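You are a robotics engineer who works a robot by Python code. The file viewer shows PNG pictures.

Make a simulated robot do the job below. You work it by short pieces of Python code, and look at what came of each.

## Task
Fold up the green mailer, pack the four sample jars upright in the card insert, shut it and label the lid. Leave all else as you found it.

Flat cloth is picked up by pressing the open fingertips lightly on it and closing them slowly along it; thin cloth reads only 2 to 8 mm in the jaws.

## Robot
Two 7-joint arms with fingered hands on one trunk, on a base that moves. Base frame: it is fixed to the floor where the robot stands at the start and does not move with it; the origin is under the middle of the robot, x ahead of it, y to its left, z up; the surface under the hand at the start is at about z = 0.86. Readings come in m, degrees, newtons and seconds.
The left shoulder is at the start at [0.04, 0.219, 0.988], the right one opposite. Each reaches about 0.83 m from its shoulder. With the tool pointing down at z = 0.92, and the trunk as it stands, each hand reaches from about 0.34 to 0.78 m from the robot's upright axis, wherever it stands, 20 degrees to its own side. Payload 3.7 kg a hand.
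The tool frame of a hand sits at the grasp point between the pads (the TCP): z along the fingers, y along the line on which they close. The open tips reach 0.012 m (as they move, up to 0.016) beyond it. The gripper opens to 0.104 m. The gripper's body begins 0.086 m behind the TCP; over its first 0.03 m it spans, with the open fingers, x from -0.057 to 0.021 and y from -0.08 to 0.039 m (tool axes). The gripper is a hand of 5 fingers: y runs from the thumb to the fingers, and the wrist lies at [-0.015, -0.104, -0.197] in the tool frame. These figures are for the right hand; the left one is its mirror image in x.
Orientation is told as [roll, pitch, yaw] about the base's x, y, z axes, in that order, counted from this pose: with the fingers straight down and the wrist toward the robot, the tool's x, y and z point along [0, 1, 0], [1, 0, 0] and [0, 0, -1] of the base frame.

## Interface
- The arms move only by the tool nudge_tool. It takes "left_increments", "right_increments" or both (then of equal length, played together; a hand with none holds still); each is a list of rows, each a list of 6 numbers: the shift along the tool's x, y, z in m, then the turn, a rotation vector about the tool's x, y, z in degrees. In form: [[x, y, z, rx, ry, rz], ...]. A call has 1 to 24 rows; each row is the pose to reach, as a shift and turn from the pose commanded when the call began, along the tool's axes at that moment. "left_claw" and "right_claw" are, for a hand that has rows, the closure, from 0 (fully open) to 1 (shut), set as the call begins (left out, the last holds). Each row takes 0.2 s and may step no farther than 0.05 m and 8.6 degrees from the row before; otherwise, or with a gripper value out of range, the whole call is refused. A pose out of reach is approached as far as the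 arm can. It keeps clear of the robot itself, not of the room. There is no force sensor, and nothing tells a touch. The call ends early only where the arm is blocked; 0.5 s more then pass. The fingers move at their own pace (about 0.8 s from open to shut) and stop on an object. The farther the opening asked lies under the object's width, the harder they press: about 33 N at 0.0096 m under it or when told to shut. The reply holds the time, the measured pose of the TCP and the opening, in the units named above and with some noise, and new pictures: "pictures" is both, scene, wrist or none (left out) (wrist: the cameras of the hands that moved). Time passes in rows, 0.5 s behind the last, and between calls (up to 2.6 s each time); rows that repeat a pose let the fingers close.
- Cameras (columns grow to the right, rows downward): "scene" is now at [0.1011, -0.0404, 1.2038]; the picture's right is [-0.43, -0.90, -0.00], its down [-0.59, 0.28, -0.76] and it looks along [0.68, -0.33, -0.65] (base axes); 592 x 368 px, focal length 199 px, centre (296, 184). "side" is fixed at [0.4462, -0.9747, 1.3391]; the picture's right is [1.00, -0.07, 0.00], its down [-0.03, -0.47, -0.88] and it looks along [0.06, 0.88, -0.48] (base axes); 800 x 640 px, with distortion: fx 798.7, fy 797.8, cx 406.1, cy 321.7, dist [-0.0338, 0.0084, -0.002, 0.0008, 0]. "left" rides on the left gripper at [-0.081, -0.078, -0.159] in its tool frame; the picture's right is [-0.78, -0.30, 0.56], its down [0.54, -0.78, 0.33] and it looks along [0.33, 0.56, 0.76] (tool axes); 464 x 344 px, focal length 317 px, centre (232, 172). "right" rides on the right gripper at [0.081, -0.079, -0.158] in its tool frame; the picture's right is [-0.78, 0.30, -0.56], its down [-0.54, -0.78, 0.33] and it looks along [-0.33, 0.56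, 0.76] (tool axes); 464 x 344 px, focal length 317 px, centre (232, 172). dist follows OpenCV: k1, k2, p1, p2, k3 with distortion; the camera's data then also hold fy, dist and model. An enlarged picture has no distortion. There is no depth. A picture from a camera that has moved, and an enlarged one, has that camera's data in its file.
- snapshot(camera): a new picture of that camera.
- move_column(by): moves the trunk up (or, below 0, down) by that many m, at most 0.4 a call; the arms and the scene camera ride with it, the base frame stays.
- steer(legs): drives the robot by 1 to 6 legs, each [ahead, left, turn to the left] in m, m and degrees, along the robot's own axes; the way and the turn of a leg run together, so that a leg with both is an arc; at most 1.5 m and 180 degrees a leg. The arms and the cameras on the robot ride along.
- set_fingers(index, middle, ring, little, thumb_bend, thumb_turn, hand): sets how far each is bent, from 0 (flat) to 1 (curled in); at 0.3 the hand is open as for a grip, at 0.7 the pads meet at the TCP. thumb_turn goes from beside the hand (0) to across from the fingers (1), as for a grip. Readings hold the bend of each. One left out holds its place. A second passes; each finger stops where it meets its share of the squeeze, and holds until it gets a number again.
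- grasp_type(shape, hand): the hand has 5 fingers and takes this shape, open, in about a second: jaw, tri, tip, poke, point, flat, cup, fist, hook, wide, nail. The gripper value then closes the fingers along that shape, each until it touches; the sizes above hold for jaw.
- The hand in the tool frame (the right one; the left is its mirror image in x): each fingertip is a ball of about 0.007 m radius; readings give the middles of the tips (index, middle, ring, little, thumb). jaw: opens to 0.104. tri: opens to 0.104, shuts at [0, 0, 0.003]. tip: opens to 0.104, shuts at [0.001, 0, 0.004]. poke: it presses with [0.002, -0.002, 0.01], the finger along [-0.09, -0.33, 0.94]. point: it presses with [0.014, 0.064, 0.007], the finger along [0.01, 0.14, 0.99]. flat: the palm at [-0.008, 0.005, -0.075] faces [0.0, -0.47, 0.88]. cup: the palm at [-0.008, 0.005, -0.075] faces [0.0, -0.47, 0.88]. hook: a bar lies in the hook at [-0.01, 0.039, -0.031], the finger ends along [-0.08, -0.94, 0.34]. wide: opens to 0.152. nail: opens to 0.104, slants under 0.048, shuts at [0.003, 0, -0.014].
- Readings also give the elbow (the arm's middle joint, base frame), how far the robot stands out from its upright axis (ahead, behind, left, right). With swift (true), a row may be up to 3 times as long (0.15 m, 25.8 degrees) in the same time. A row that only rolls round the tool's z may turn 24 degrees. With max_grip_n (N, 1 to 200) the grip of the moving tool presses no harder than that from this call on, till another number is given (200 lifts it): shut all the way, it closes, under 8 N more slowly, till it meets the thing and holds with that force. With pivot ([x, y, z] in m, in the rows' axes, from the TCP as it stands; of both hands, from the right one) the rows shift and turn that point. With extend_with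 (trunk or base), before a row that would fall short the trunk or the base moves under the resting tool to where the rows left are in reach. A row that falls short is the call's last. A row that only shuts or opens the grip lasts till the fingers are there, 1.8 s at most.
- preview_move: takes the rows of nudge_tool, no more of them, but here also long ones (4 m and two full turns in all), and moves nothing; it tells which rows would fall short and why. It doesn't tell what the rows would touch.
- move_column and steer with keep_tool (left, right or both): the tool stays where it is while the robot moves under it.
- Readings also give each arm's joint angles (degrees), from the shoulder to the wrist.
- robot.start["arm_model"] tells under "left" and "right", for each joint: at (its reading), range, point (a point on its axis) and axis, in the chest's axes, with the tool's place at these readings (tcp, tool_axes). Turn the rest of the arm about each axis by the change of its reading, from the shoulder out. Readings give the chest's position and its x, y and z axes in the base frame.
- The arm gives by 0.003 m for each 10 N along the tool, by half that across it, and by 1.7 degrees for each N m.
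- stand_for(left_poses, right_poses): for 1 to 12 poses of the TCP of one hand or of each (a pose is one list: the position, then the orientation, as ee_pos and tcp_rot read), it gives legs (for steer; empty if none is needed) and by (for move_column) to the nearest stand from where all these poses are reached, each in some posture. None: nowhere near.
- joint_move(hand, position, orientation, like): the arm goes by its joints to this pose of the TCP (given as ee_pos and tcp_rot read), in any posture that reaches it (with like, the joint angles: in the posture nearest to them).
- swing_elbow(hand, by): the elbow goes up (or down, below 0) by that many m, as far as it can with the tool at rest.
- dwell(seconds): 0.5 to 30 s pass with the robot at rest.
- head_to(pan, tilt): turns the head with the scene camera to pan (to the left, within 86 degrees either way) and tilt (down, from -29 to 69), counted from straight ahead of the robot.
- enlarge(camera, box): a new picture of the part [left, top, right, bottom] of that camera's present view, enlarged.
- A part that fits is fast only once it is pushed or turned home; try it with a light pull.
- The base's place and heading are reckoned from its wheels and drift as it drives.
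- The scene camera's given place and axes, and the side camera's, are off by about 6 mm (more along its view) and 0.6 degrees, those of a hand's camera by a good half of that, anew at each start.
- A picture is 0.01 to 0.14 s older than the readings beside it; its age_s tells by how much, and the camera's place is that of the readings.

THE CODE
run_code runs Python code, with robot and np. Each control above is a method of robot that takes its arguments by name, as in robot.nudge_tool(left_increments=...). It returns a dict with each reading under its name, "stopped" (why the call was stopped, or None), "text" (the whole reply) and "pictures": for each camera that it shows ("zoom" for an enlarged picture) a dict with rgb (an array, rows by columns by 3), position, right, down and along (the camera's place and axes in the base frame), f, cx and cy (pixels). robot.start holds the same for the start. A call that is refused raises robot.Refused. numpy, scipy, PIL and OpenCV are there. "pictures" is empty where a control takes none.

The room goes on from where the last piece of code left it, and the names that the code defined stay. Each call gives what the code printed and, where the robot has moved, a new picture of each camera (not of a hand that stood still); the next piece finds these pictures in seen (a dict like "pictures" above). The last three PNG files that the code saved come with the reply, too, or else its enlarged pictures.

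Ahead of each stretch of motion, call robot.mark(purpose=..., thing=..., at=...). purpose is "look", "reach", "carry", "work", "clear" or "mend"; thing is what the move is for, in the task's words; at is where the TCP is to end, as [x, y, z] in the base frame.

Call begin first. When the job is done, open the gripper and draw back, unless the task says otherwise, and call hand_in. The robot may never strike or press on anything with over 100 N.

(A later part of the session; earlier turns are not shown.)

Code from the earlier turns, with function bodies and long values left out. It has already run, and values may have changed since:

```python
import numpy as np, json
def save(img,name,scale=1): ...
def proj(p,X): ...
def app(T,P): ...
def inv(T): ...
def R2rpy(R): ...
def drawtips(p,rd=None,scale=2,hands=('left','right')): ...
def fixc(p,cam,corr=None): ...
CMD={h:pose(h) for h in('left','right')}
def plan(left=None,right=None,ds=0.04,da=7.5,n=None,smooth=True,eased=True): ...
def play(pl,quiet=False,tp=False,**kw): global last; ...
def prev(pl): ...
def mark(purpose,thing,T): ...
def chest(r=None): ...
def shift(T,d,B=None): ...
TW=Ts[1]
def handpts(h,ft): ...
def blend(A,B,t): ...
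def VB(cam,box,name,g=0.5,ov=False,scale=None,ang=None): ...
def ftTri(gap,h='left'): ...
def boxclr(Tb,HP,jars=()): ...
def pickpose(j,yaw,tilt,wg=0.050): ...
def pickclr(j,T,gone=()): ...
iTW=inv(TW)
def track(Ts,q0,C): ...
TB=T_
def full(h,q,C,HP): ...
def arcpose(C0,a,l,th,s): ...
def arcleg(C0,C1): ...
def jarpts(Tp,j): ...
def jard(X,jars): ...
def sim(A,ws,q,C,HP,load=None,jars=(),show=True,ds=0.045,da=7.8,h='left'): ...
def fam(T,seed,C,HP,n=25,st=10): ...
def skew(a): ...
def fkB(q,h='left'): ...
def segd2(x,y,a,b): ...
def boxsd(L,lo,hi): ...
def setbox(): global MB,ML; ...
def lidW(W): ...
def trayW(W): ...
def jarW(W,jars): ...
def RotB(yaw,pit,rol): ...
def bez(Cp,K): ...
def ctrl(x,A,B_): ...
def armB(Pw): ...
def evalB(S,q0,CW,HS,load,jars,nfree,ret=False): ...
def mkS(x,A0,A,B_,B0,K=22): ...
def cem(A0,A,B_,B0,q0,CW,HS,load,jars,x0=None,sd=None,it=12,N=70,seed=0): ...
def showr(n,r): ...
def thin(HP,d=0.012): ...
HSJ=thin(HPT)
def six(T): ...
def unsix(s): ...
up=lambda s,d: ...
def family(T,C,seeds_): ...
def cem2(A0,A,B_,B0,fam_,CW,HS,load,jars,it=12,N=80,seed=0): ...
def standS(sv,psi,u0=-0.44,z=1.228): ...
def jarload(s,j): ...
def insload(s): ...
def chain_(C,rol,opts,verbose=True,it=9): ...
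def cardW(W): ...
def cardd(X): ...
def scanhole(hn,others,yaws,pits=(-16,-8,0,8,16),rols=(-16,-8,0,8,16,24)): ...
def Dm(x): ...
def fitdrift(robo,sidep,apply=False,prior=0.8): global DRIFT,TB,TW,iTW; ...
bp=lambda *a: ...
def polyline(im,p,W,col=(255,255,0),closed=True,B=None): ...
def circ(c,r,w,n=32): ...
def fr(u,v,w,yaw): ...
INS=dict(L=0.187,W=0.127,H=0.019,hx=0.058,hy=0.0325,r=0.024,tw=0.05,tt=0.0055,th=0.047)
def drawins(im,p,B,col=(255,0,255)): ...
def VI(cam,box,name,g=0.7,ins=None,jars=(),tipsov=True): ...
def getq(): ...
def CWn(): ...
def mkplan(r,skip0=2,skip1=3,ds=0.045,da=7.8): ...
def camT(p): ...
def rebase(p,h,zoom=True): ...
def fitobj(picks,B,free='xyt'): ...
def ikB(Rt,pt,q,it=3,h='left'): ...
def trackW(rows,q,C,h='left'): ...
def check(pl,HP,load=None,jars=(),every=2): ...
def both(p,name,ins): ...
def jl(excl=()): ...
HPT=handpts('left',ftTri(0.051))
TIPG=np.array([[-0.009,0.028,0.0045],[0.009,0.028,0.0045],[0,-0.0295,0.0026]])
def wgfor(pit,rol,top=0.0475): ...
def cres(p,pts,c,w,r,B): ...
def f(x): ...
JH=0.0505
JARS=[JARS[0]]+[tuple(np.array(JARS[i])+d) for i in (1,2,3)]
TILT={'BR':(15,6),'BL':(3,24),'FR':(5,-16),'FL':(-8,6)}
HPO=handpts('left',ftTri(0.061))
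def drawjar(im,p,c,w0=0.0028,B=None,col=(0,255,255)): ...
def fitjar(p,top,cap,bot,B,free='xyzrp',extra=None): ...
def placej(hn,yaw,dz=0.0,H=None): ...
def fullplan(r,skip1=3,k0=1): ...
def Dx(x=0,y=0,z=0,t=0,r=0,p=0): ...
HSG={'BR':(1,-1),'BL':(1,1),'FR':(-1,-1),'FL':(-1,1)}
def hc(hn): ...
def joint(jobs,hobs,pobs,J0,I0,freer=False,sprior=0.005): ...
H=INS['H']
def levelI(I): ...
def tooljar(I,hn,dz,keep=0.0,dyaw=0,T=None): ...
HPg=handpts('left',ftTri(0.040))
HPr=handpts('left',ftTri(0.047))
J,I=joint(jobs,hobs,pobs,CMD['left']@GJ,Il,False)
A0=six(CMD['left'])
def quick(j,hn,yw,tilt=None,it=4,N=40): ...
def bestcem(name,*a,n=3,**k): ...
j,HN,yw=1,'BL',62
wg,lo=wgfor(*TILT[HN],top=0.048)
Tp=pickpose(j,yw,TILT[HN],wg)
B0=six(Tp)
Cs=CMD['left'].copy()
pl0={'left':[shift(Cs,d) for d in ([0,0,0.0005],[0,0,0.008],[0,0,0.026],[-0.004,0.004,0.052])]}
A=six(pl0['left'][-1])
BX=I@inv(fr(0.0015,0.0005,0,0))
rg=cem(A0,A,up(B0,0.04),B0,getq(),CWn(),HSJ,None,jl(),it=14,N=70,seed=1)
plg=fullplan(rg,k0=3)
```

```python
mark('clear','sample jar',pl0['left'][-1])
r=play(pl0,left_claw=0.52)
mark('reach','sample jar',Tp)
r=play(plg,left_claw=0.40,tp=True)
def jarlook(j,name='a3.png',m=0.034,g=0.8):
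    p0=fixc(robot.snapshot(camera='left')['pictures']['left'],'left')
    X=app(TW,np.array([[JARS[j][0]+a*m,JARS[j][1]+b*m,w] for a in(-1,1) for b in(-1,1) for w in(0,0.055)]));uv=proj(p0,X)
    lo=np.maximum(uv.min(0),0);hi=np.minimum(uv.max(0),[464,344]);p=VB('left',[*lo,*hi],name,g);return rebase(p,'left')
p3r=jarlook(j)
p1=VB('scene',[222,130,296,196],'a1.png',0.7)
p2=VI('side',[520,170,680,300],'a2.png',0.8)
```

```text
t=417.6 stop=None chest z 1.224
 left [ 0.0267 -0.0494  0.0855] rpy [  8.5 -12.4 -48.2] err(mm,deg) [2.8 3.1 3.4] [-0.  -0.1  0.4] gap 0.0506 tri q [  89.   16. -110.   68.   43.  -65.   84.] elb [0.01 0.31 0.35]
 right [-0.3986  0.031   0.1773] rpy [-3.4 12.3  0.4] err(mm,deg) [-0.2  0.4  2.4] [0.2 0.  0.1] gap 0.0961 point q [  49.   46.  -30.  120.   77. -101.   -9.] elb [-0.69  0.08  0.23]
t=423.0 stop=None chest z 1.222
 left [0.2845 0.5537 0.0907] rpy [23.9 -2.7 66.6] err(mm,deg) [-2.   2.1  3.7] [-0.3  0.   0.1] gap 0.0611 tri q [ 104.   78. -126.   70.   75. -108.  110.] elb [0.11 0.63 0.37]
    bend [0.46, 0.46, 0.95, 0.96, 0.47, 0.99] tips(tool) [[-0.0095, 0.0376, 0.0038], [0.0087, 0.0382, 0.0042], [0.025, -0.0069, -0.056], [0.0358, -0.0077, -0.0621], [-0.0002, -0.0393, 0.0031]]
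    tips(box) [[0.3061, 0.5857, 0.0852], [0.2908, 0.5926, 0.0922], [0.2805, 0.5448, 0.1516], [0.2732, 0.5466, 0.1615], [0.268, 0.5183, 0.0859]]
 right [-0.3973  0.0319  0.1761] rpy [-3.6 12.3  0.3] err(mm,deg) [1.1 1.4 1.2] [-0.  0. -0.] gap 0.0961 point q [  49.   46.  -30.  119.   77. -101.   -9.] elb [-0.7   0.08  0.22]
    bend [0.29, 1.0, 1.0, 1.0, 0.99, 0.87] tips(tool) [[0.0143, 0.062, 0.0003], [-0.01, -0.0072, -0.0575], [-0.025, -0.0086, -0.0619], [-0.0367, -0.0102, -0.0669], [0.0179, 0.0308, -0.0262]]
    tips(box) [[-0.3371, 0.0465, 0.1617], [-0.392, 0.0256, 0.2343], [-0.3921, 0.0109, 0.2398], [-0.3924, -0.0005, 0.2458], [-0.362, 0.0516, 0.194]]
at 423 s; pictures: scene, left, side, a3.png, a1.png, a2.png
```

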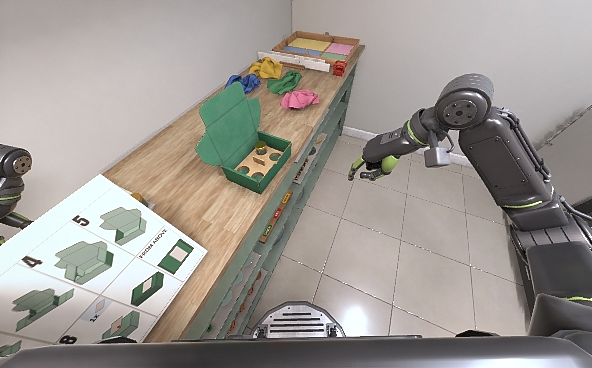

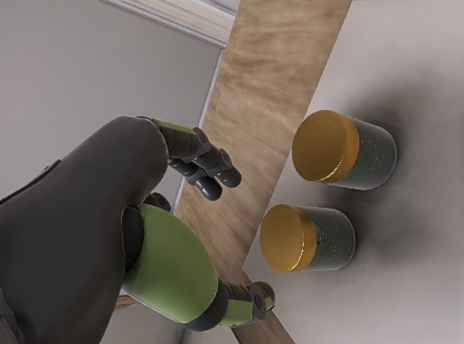

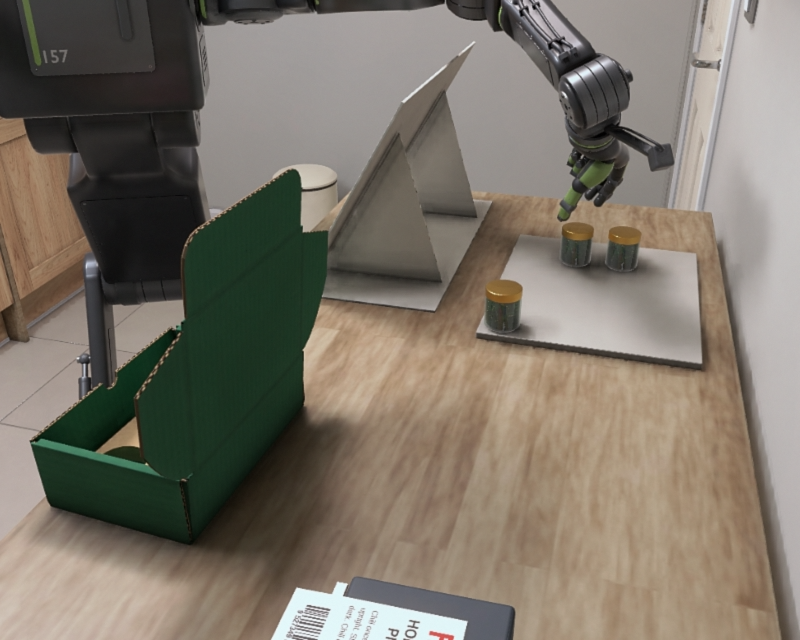

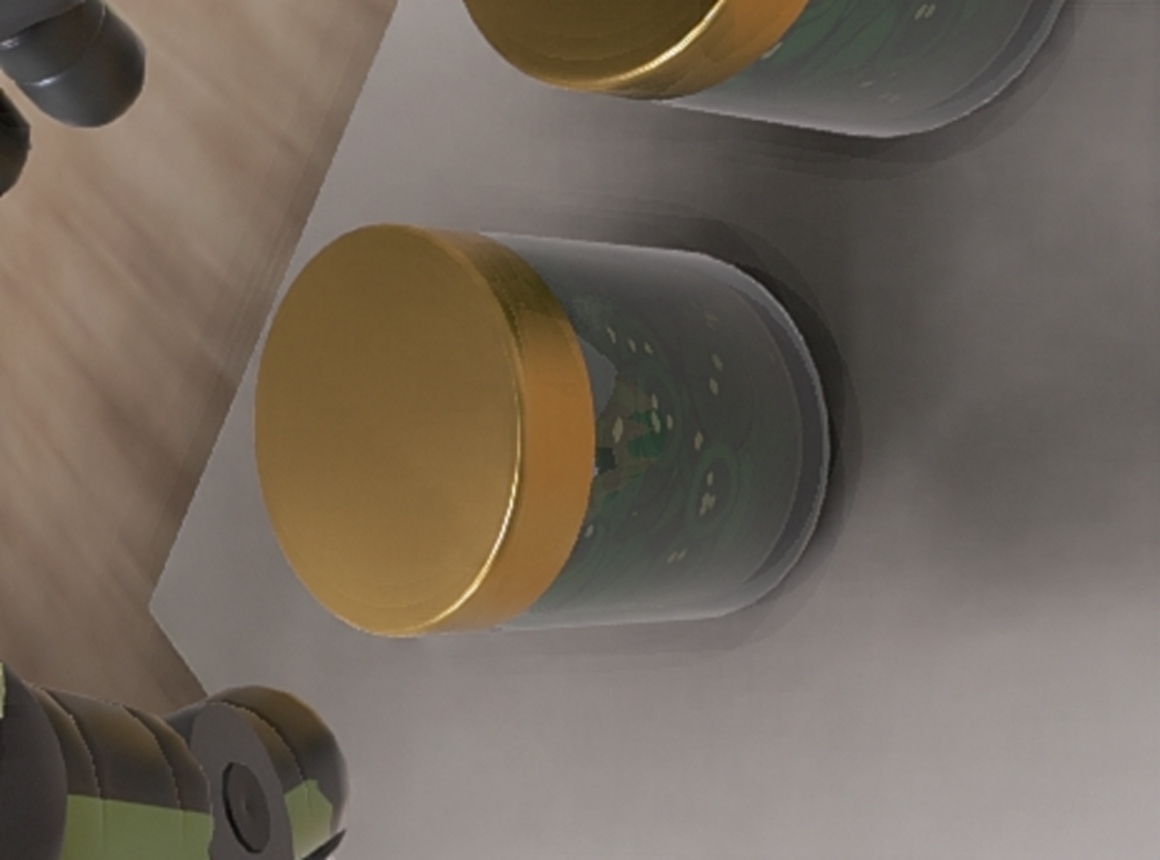

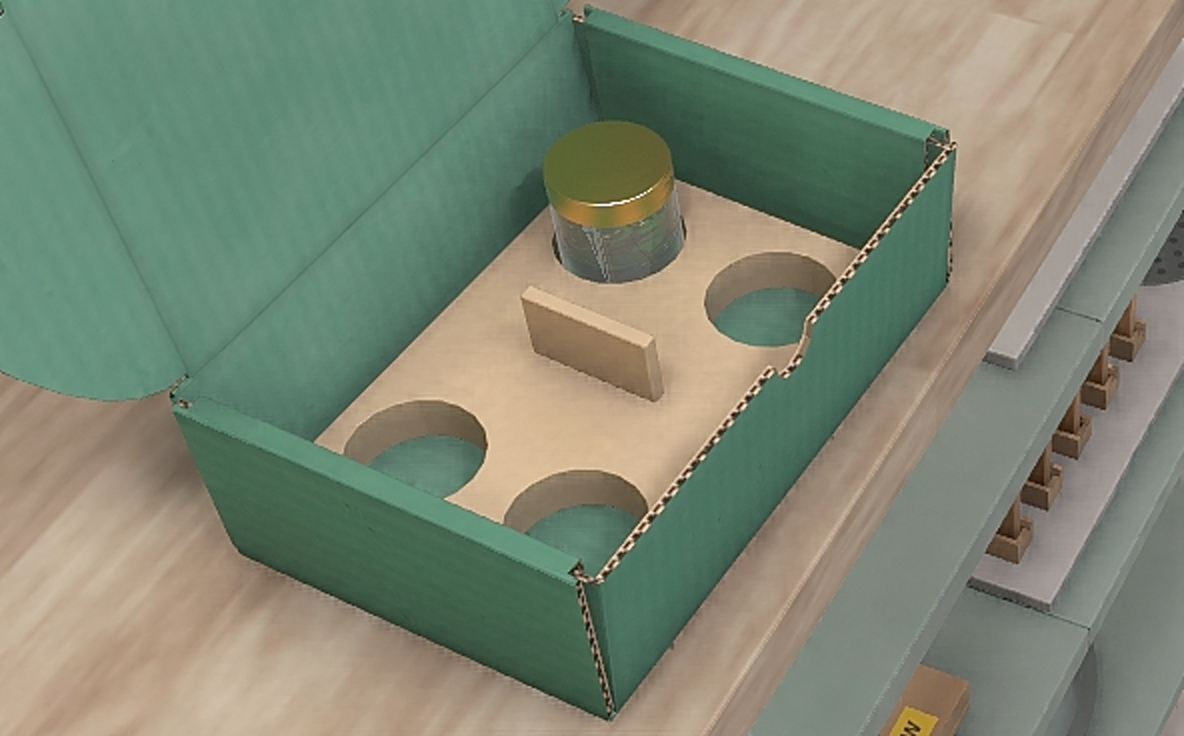

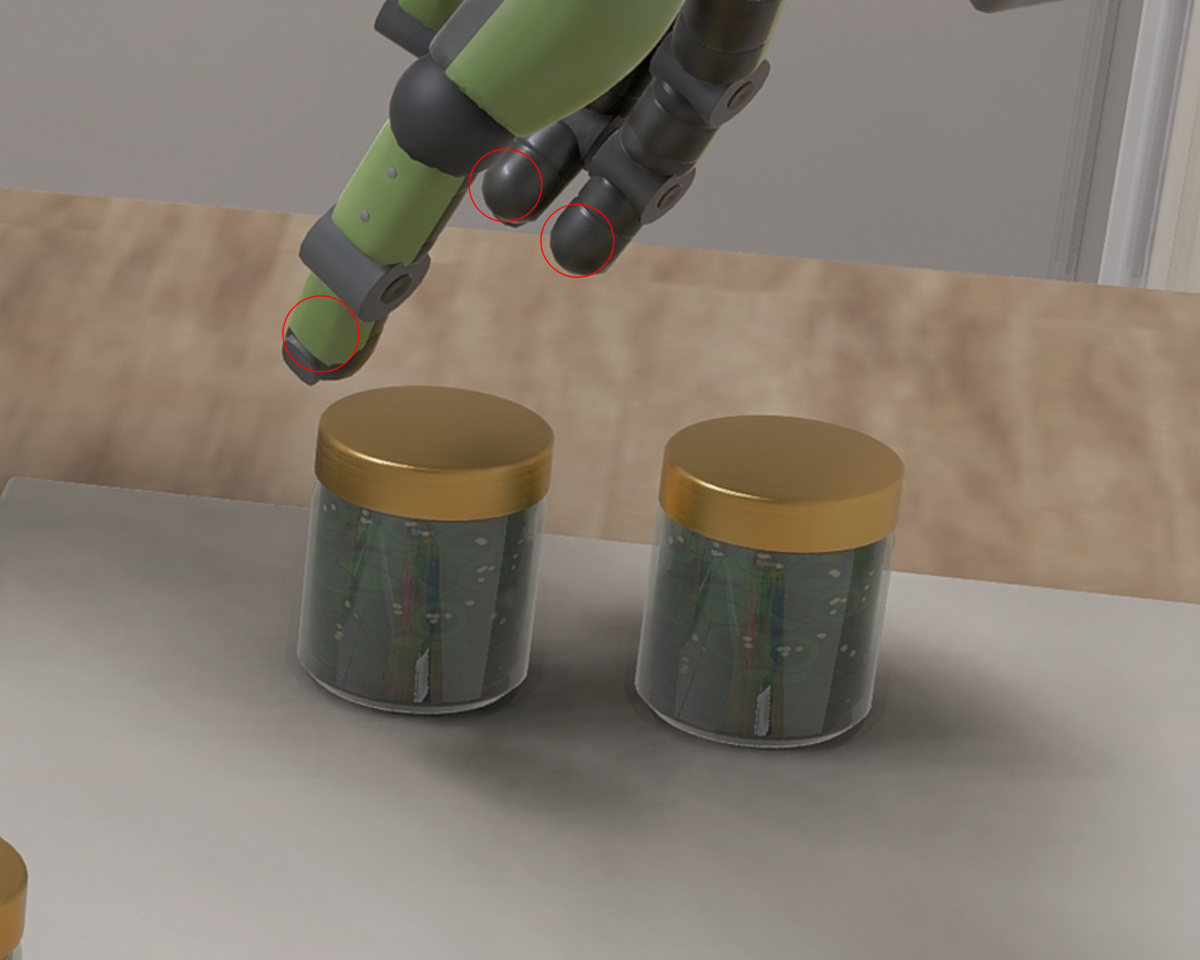

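```python
top=[(255,420),(262,350),(290,283),(335,238),(385,224),(265,510),(300,585),(345,627),(390,638)];cap=[(525,262),(570,322),(592,400),(592,480),(572,555),(530,608),(480,630)];bot=[(745,275),(795,330),(825,400),(828,480),(805,550),(760,600)]
Tj=fitjar(p3r,top,cap,bot,TW@fr(*JARS[j],0.002,0),'xyz');W=(iTW@Tj)[:3,3];print(np.round(W,4),JARS[j])
fitjar(p3r,top,cap,bot,TW@fr(*JARS[j],0.002,0),'xyzrp')
JARS[j]=tuple(W[:2])
wg,lo=wgfor(*TILT[HN],top=W[2]+JH-0.0045);Tp=pickpose(j,yw,TILT[HN],wg);print(wg,lo,pickclr(j,Tp))
pl=plan(left=[shift(Tp,[0,0,0.022]),Tp],ds=0.016);check(pl,HPO,None,jl([j]),every=9)
```

```text
{'x': 0.0009, 'y': -0.0057, 'z': 0.0017} rms 0.21
[0.2695 0.481  0.0037] (np.float64(0.2686), np.float64(0.4867))
{'x': 0.0009, 'y': -0.0055, 'z': 0.0019, 'r': 0.5781, 'p': 0.1723} rms 0.17
0.045972745869914754 0.04241409940992119 (np.float64(0.009859618033507649), 'jar3')
[ 0.27   0.483  0.081 62.     3.    24.   ] [ 102   76 -126   68   76 -106  111] [ 42 300 157 302   9  25 999 999 999] e0
[ 0.271  0.48   0.049 62.     3.    24.   ] [  96   73 -126   65   79 -101  112] [ 35 292 145 294  14  10 999 999 999] e0
4 rows; min armC,armB,hC,hB,mg,hJ,ldC,ldB,ldJ [ 35 292 145 294   9  10 999 999 999]
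at 423 s; pictures: none, as the robot has not moved
```

```python
r=play(pl,quiet=True)
r=play({'left':[CMD['left'].copy()]},left_claw=0.67,max_grip_n=10,tp=True)
p3=VB('left',[170,150,340,290],'a3.png',0.8);p3r=rebase(p3,'left')
im=np.ascontiguousarray(drawtips(p3,scale=2.5));drawjar(im,p3r,JARS[j],W[2],B=TW);save(im,'a3.png')
p2=VI('side',[530,180,660,285],'a2.png',0.8)
```

```text
t=425.2 stop=None chest z 1.222
 left [0.2864 0.549  0.05  ] rpy [23.9 -2.7 66.6] err(mm,deg) [-1.6  3.   1.3] [-0.3  0.   0.1] gap 0.0386 tri q [  96.   74. -126.   66.   79. -101.  112.] elb [0.12 0.6  0.36]
    bend [0.56, 0.56, 0.98, 0.99, 0.55, 1.0] tips(tool) [[-0.0092, 0.0247, 0.0043], [0.0088, 0.0266, 0.0029], [0.0252, -0.0067, -0.0603], [0.0361, -0.0077, -0.0663], [-0.0009, -0.0263, 0.003]]
    tips(box) [[0.3024, 0.5693, 0.0435], [0.2884, 0.577, 0.0522], [0.2838, 0.5395, 0.1149], [0.2763, 0.5411, 0.1248], [0.2756, 0.5252, 0.0457]]
 right [-0.3972  0.0318  0.1762] rpy [-3.6 12.3  0.3] err(mm,deg) [1.2 1.2 1.3] [-0.  0. -0.] gap 0.0961 point q [  49.   46.  -30.  119.   77. -101.   -9.] elb [-0.7   0.08  0.22]
    bend [0.29, 1.0, 1.0, 1.0, 0.99, 0.87] tips(tool) [[0.0143, 0.062, 0.0003], [-0.01, -0.0072, -0.0575], [-0.025, -0.0086, -0.0619], [-0.0367, -0.0102, -0.0669], [0.0179, 0.0308, -0.0262]]
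    tips(box) [[-0.3369, 0.0463, 0.1618], [-0.3918, 0.0254, 0.2344], [-0.392, 0.0107, 0.2399], [-0.3922, -0.0006, 0.2459], [-0.3618, 0.0515, 0.1941]]
at 425 s; pictures: scene, left, side, a3.png, a2.png
```

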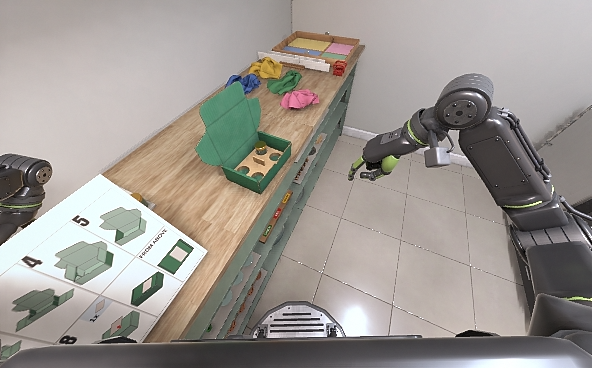

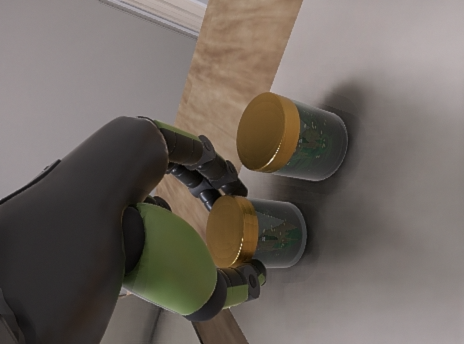

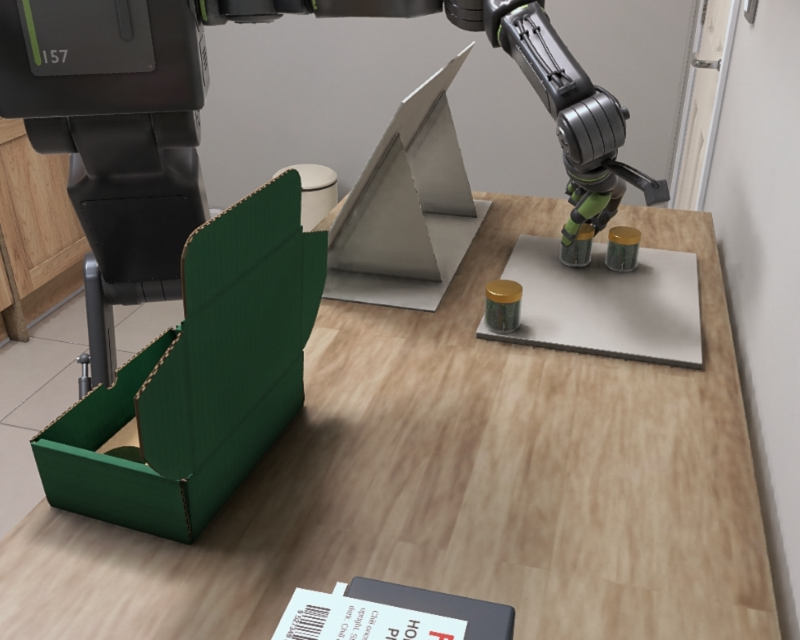

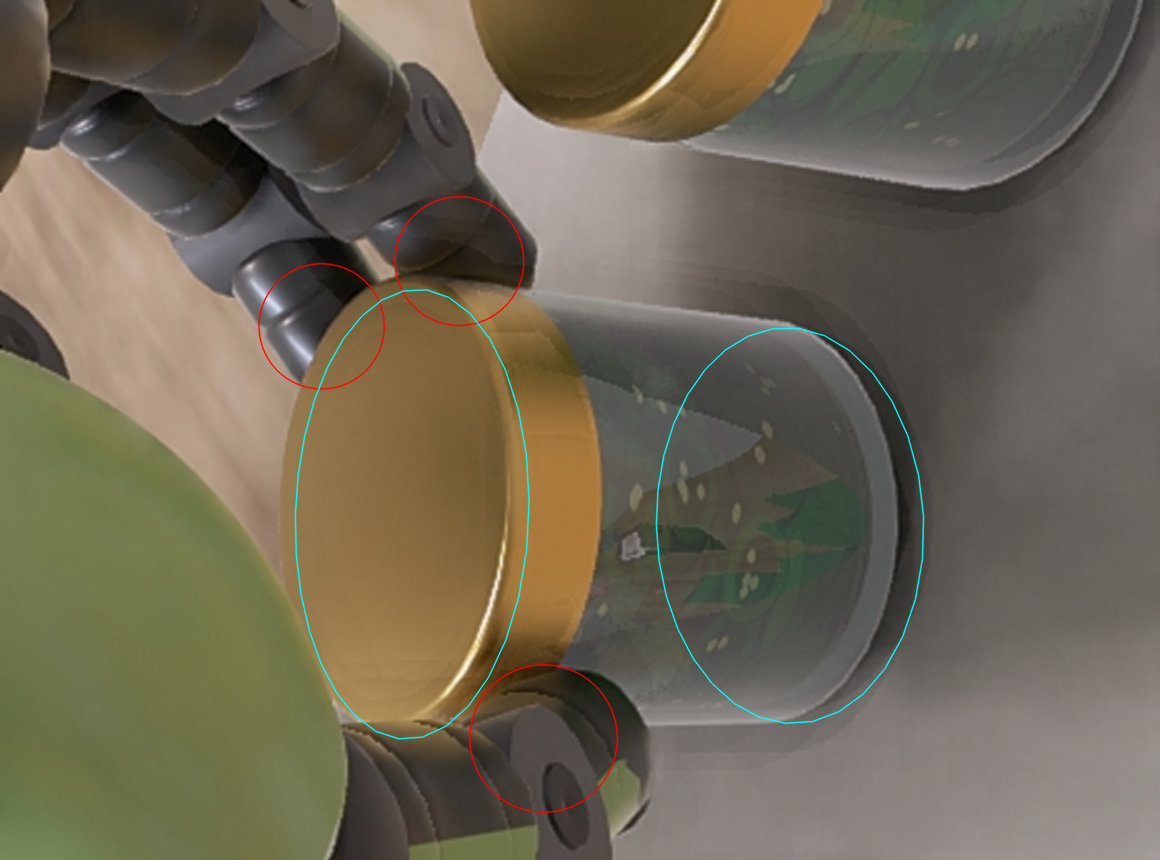

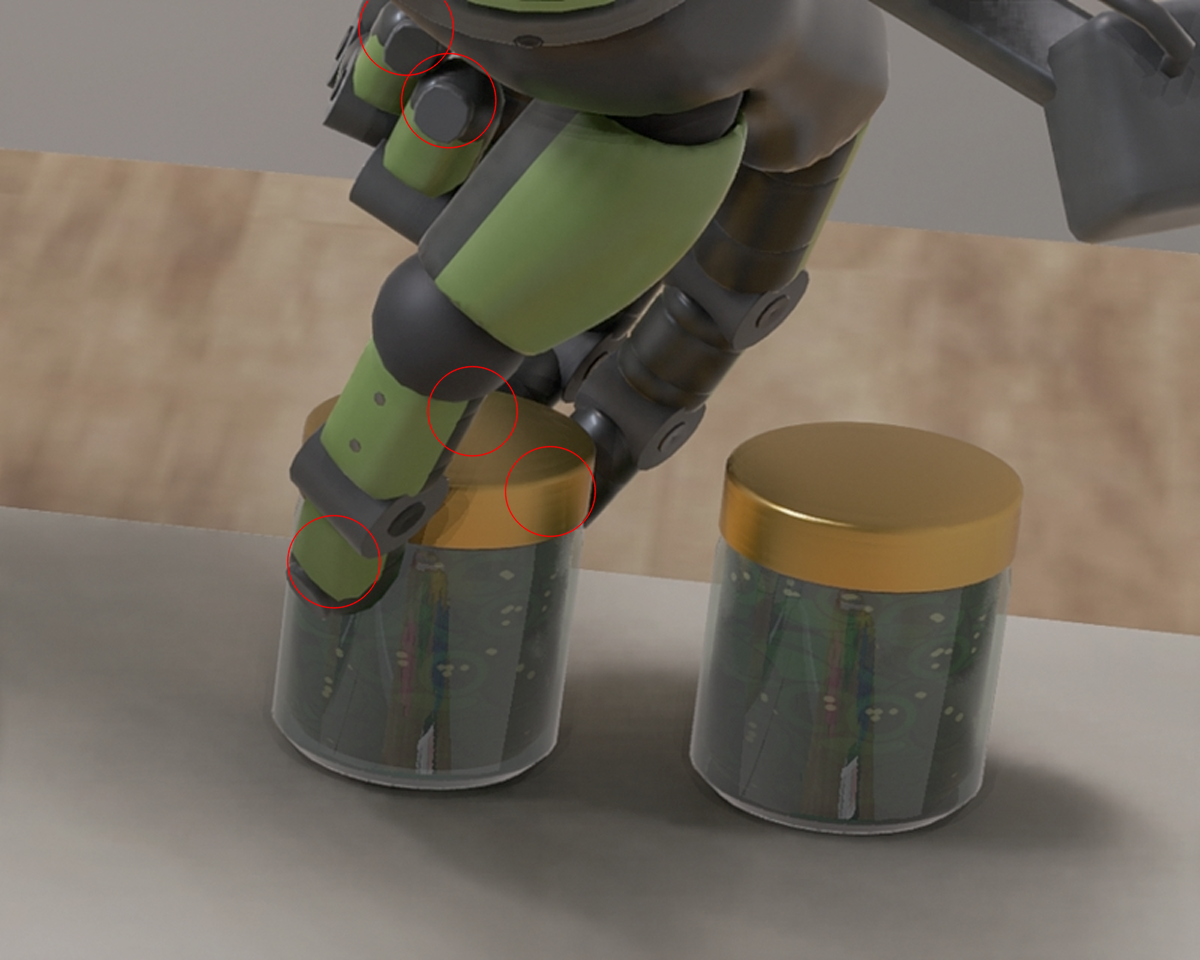

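```python
top=[(281,520),(286,440),(310,365),(345,310),(385,282),(420,276),(290,600)];cap=[(545,310),(580,370),(600,460),(600,540),(582,615),(560,660)];bot=[(830,345),(875,410),(895,490),(893,570),(870,645),(830,700)]
Tj=fitjar(p3r,top,cap,bot,TW@fr(*JARS[j],W[2],0),'xyzrp');GJ=inv(CMD['left'])@Tj
IC=levelI(I) if False else TB@fr(0.0015-0.004,0.0005-0.001,-0.007,-0.8)
BX=IC@inv(fr(0.0015,0.0005,0,0))
def toolyaw(I,hn,yaw,keep=0.0):
    T=tooljar(I,hn,0,keep,0);y=R2rpy((inv(TB)@T)[:3,:3])[2];return tooljar(I,hn,0,keep,yaw-y)
HOLES={k:tuple(hc(k)+[0.0015,0.0005]) for k in HSG}
for y_ in(-44,-48,-52,-56,-60):
    T=toolyaw(IC,HN,y_);c=boxclr(inv(BX)@T,handpts('left',ftTri(0.05)),['BR']);print(y_,np.round(six(T),3),round(1e3*c[0],1),c[1:])
Tq=toolyaw(IC,HN,-53);B0=six(CMD['left']);P0=six(Tq);P1=up(P0,0.083)
load=app(GJ,np.vstack([circ((0,0),0.022,w)[::5] for w in(0,0.05)]))
rg=bestcem(HN,B0,up(B0,0.03),P1,P0,getq(),CWn(),HSJ,load,jl([j]))
pl=fullplan(rg,skip1=2);check(pl,HPT,load,jl([j]),every=3)
```

```text
{'x': -0.0006, 'y': 0.0015, 'z': 0.0017, 'r': -0.5948, 'p': 1.0417} rms 0.18
-44 [ -0.027   0.013   0.036 -48.508   4.014  23.358] 4.2 ('bw', np.str_('middle2'))
-48 [ -0.027   0.013   0.036 -52.508   4.014  23.358] 6.0 ('bw', np.str_('middle2'))
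-52 [ -0.027   0.014   0.036 -56.508   4.014  23.358] 6.3 ('iwL', np.str_('thumb2'))
-56 [ -0.027   0.014   0.036 -60.508   4.014  23.358] 3.9 ('iwL', np.str_('thumb2'))
-60 [ -0.027   0.014   0.036 -64.508   4.014  23.358] 1.7 ('iwL', np.str_('thumb2'))
BL      cost 27.2 rows 22.3 aC 35 aL 62 hC 7/30 mg 10 E 0.0 rate 12 J4 92 J6 74 top 0.35 q [  93   21 -122   85   47  -74   84]
BL      cost 25.7 rows 19.6 aC 35 aL 62 hC 7/23 mg 9 E 0.0 rate 12 J4 108 J6 74 top 0.22 q [  93   21 -122   85   47  -74   84]
BL      cost 25.7 rows 20.7 aC 35 aL 62 hC 7/22 mg 10 E 0.0 rate 12 J4 99 J6 74 top 0.29 q [  92   21 -121   85   47  -74   84]
[ 0.271  0.48   0.07  62.     3.    24.   ] [ 101   74 -128   67   78 -104  111] [ 42 296 155 298  11  18 144 424  20] e0
[ 0.283  0.365  0.104 40.714  3.104 23.934] [ 102   60 -127   64   75 -101  100] [ 56 213 139 215  14  83 168 338  86] e0
[ 0.252  0.264  0.152 17.386  3.243 23.844] [ 108   52 -126   71   70 -100   91] [ 77 142 129 144  15  83 166 245  54] e0
[ 0.18   0.186  0.216 -5.932  3.416 23.736] [ 116   47 -123   84   68 -101   84] [114 108 133  58  14 160 147 140 121] e0
[  0.074   0.129   0.277 -28.3     3.627  23.602] [ 122   39 -117   96   71 -101   78] [149 142 147  81  14 258 149  60 224] e0
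[ -0.028   0.062   0.264 -50.162   3.903  23.428] [ 119   28 -113   99   70  -93   75] [163 173 224  34  22 337 223  44 304] e0
[ -0.028   0.015   0.14  -57.278   4.011  23.36 ] [ 104   24 -118   92   56  -80   77] [107 107 249  21  29 306 262  27 291] e0
[ -0.027   0.014   0.09  -57.508   4.014  23.358] [  98   23 -119   89   51  -77   80] [ 81 102 239  16  28 298 264  22 289] e0
21 rows; min armC,armB,hC,hB,mg,hJ,ldC,ldB,ldJ [ 42 102 129  16  11  17 139  22  20]
at 425 s; pictures: none, as the robot has not moved
```

```python
Tq=toolyaw(IC,HN,-51)
mark('carry','sample jar',Tq)
r=play(pl,tp=False)
def placelook(hn,I):
    p0=fixc(robot.snapshot(camera='left')['pictures']['left'],'left');p0['scale']=1
    a=VB('left',[185,170,385,320],'a1.png',0.6);a=rebase(a,'left')
    b=VB('left',[240,150,464,344],'a2.png',0.6);b=rebase(b,'left')
    s0=fixc(robot.snapshot(camera='scene')['pictures']['scene'],'scene');c=proj(s0,app(TB,np.r_[hc(hn),0.04]))[0]
    s=VB('scene',[c[0]-30,c[1]-20,c[0]+30,c[1]+20],'a3.png',0.6);return a,b,s
pj,ph,ps=placelook(HN,IC)
```

```text
t=430.6 stop=None chest z 1.226
 left [0.029  0.058  0.0954] rpy [ 23.1  -4.2 -52.9] err(mm,deg) [0.9 0.6 5.1] [-0.3  0.1  0.1] gap 0.0379 tri q [  99.   24. -119.   90.   51.  -77.   80.] elb [0.04 0.35 0.4 ]
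 right [-0.398   0.0294  0.1757] rpy [-3.6 12.2  0.4] err(mm,deg) [ 0.4 -1.2  0.8] [-0.  -0.1  0.1] gap 0.0961 point q [  49.   46.  -30.  120.   76. -101.   -9.] elb [-0.7   0.08  0.23]
at 431 s; pictures: scene, left, side, a1.png, a2.png, a3.png
```

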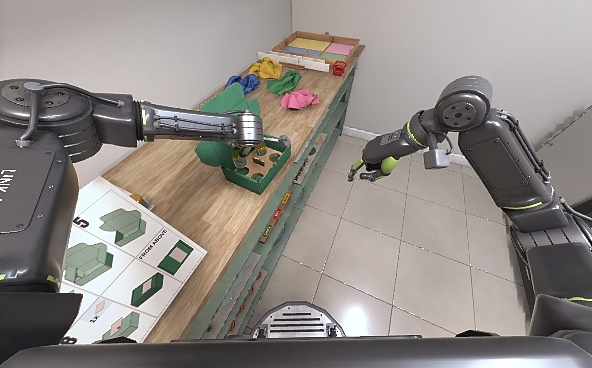

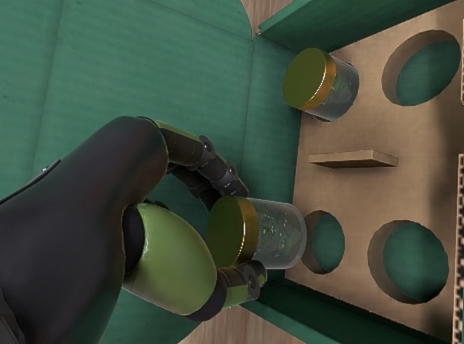

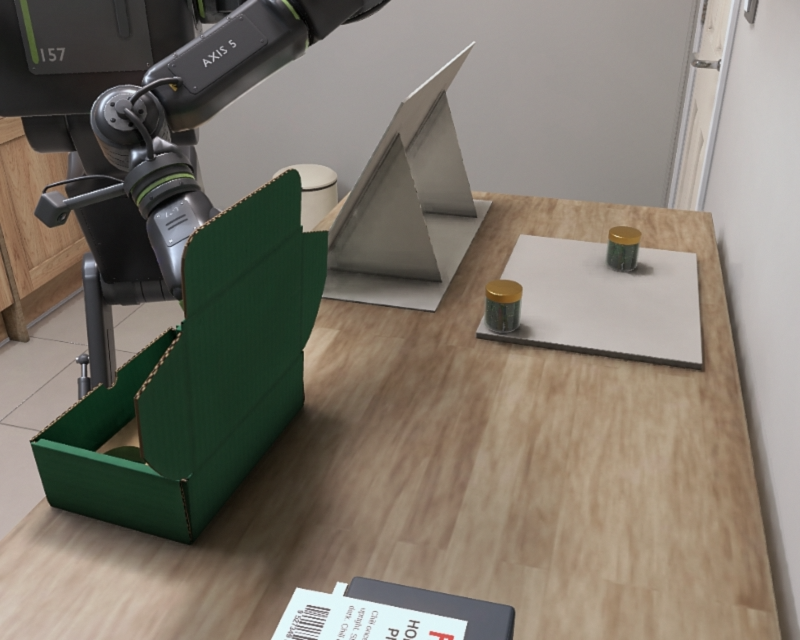

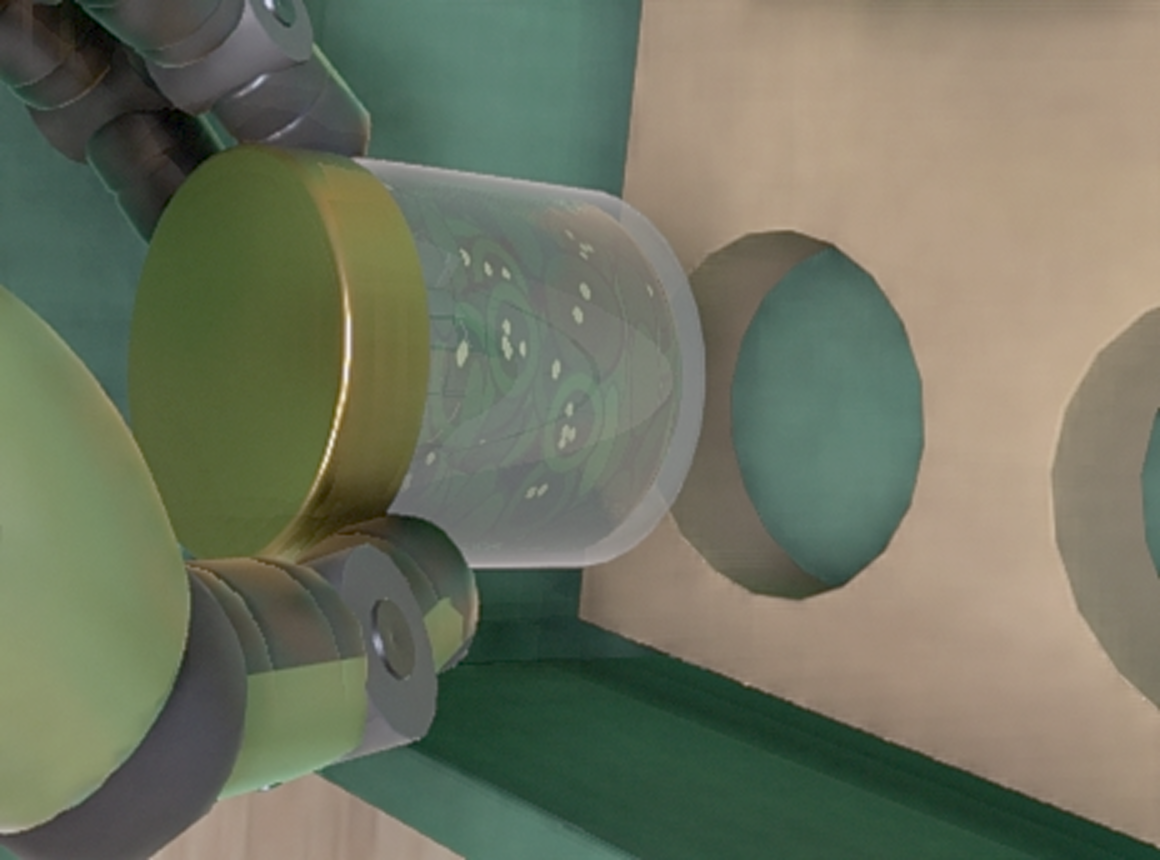

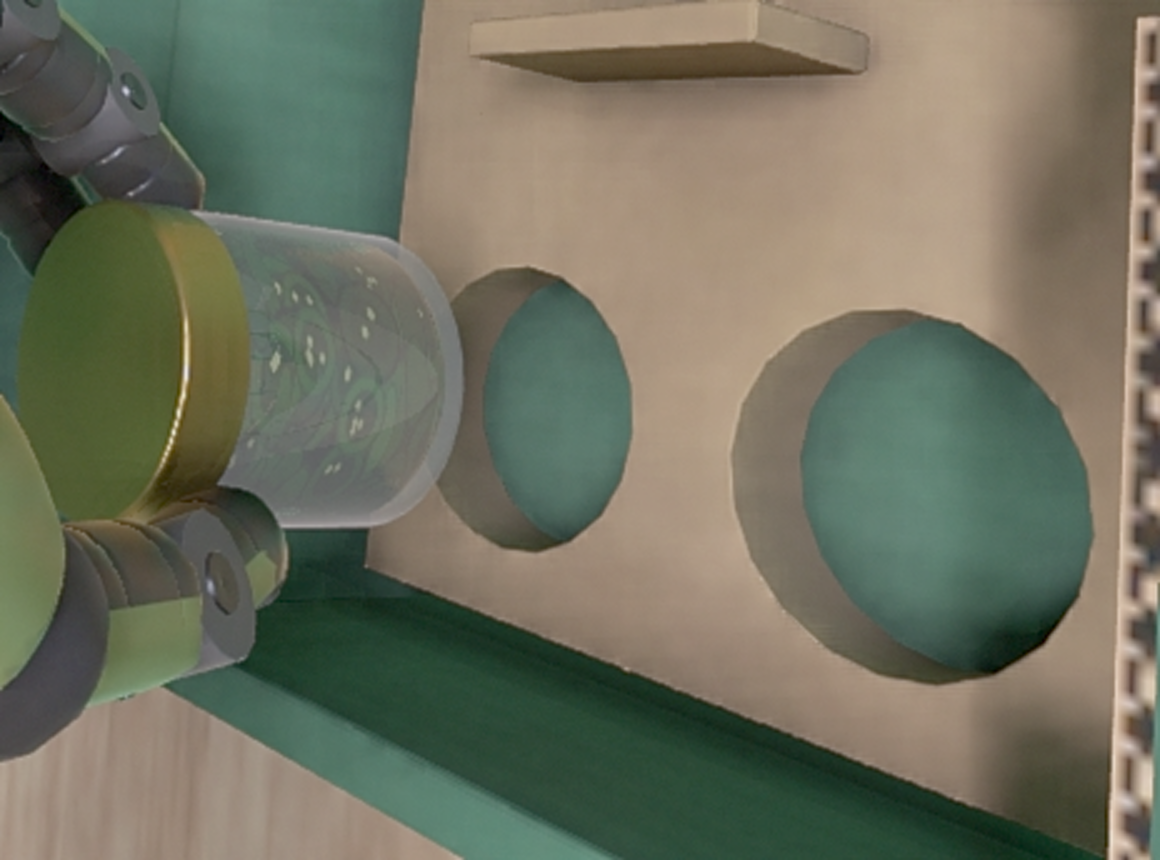

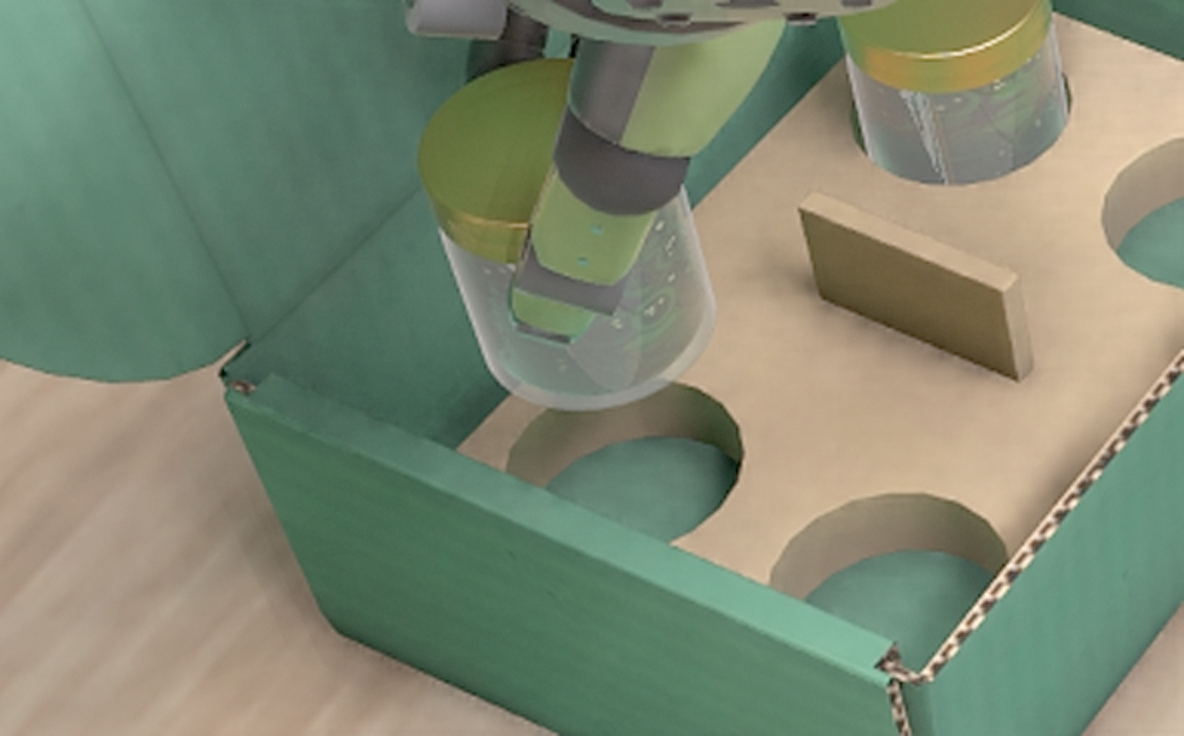

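```python
jobs=[(pj,'top',[(129,380),(134,305),(150,240),(182,183),(218,153),(250,145),(140,455)],'h'),(pj,'cap',[(385,185),(412,240),(428,315),(429,390),(415,455),(392,505)],'h'),(pj,'bot',[(640,215),(678,262),(700,325),(705,385),(695,450),(668,510),(630,552)],'h'),
 (ps,'bot',[(500,385),(540,405),(590,410),(640,398),(685,368),(712,325)],'s'),(ps,'top',[(418,158),(432,118),(470,82),(520,62),(560,57)],'s')]
hobs=[(pj,'BL',H,[(690,273),(717,248),(750,233),(790,230),(830,245),(868,275),(897,320),(918,378),(924,440),(914,503),(887,555),(848,585),(803,599),(757,595),(715,570),(683,532)],'h'),
 (pj,'BL',0,[(731,410),(737,355),(755,310),(783,275),(738,465),(757,518),(788,558)],'h'),
 (ph,'FL',H,[(732,455),(742,402),(768,360),(803,330),(850,312),(905,310),(960,323),(1013,355),(1056,405),(1086,470),(1094,537),(1080,597),(1044,645),(993,675),(938,684),(880,675),(825,650),(780,610),(750,563),(735,510)],'h'),
 (ph,'FL',0,[(801,470),(810,415),(835,370),(870,340),(806,520),(825,570),(858,615),(905,650)],'h'),
 (ps,'BL',H,[(506,468),(520,435),(548,410),(680,382),(715,397),(738,425),(744,460),(730,497),(697,528)],'s'),(ps,'FL',H,[(770,580),(785,545),(820,513),(865,496),(915,493),(960,503),(995,528)],'s'),
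 (ps,'BR',H,[(855,135),(875,165),(915,182),(960,185),(1010,171),(1052,143),(1071,105)],'s')]
pobs=[(pj,580,617,(INS['W']/2,INS['L']/2,H),'h')]
J,I=joint(jobs,hobs,pobs,CMD['left']@GJ,IC,False);print(hc(HN))
GJ=inv(CMD['left'])@J;Il=levelI(I);BX=Il@inv(fr(0.0015,0.0005,0,0))
for keep in(0,0.4):
  for dy in(-2,0,2,4):
    T=tooljar(Il,HN,0,keep,dy);print(keep,dy,np.round(six(T),3),[ (round(1e3*c[0],1),c[1],str(c[2])) for c in(boxclr(inv(BX)@T,HPg),boxclr(inv(BX)@T,HPr))],'low tip %.4f'%app(inv(BX)@T,TIPG)[:,2].min())
```

```text
jar [-0.0007 -0.0001 -0.      0.2428  0.6959] ins [ 0.0009  0.0043 -0.0012 -0.4124] [-0.16 -1.06] r 0.0239 scene [ 0.0028 -0.0059  0.0008] rms 0.31
 jar in insert [0.0325 0.0545 0.0547] axis [ 0.6 -0.7]
[0.0325 0.058 ]
0 -2 [ -0.025   0.017   0.036 -59.456   4.126  22.628] [(np.float64(8.0), 'iwL', 'thumb2'), (np.float64(5.8), 'iwL', 'thumb2')] low tip 0.0378
0 0 [ -0.025   0.017   0.036 -57.456   4.126  22.628] [(np.float64(9.1), 'iwL', 'thumb2'), (np.float64(6.9), 'iwL', 'thumb2')] low tip 0.0378
0 2 [ -0.025   0.017   0.036 -55.456   4.126  22.628] [(np.float64(9.4), 'bw', 'middle2'), (np.float64(7.7), 'bw', 'middle2')] low tip 0.0378
0 4 [ -0.025   0.017   0.036 -53.456   4.126  22.628] [(np.float64(8.6), 'bw', 'middle2'), (np.float64(6.8), 'bw', 'middle2')] low tip 0.0378
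0.4 -2 [ -0.025   0.017   0.036 -59.477   4.081  22.92 ] [(np.float64(8.2), 'iwL', 'thumb2'), (np.float64(6.0), 'iwL', 'thumb2')] low tip 0.0377
0.4 0 [ -0.025   0.017   0.036 -57.477   4.081  22.92 ] [(np.float64(9.3), 'iwL', 'thumb2'), (np.float64(7.1), 'iwL', 'thumb2')] low tip 0.0377
0.4 2 [ -0.025   0.017   0.036 -55.477   4.081  22.92 ] [(np.float64(9.6), 'bw', 'middle2'), (np.float64(7.9), 'bw', 'middle2')] low tip 0.0377
0.4 4 [ -0.025   0.017   0.036 -53.477   4.081  22.92 ] [(np.float64(8.7), 'bw', 'middle2'), (np.float64(6.9), 'bw', 'middle2')] low tip 0.0377
at 431 s; pictures: none, as the robot has not moved
```

```python
Tf=shift(tooljar(Il,HN,0,0.4,1.5),[-0.0005,0,-0.0003]);print(np.round(TB[:3,:3].T@(Tf[:3,3]-CMD['left'][:3,3]),4))
def setdown(Tf):
    h0=(TB[:3,:3].T@(CMD['left'][:3,3]-Tf[:3,3]))[2]
    T1=shift(Tf,[0,0,0.034]);rows=[blend(CMD['left'],T1,0.45),T1]+[shift(Tf,[0,0,z]) for z in(0.024,0.017,0.009,0.003,0)]
    return {'left':rows}
r=play(setdown(Tf),tp=False)
pj,ph,ps=placelook(HN,IC)
```

```text
[ 0.0009  0.0035 -0.0549]
t=432.4 stop=None chest z 1.228
 left [0.0298 0.0621 0.0417] rpy [ 22.7  -4.3 -51.3] err(mm,deg) [0.8 1.1 6.4] [-0.3  0.   0.2] gap 0.0378 tri q [  92.   22. -121.   86.   47.  -75.   85.] elb [0.03 0.34 0.37]
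 right [-0.3984  0.0296  0.1758] rpy [-3.5 12.3  0.4] err(mm,deg) [-0.1 -0.9  0.9] [0.1 0.  0.1] gap 0.0961 point q [  48.   46.  -30.  120.   76. -101.   -9.] elb [-0.7   0.08  0.23]
at 432 s; pictures: scene, left, side, a1.png, a2.png, a3.png
```

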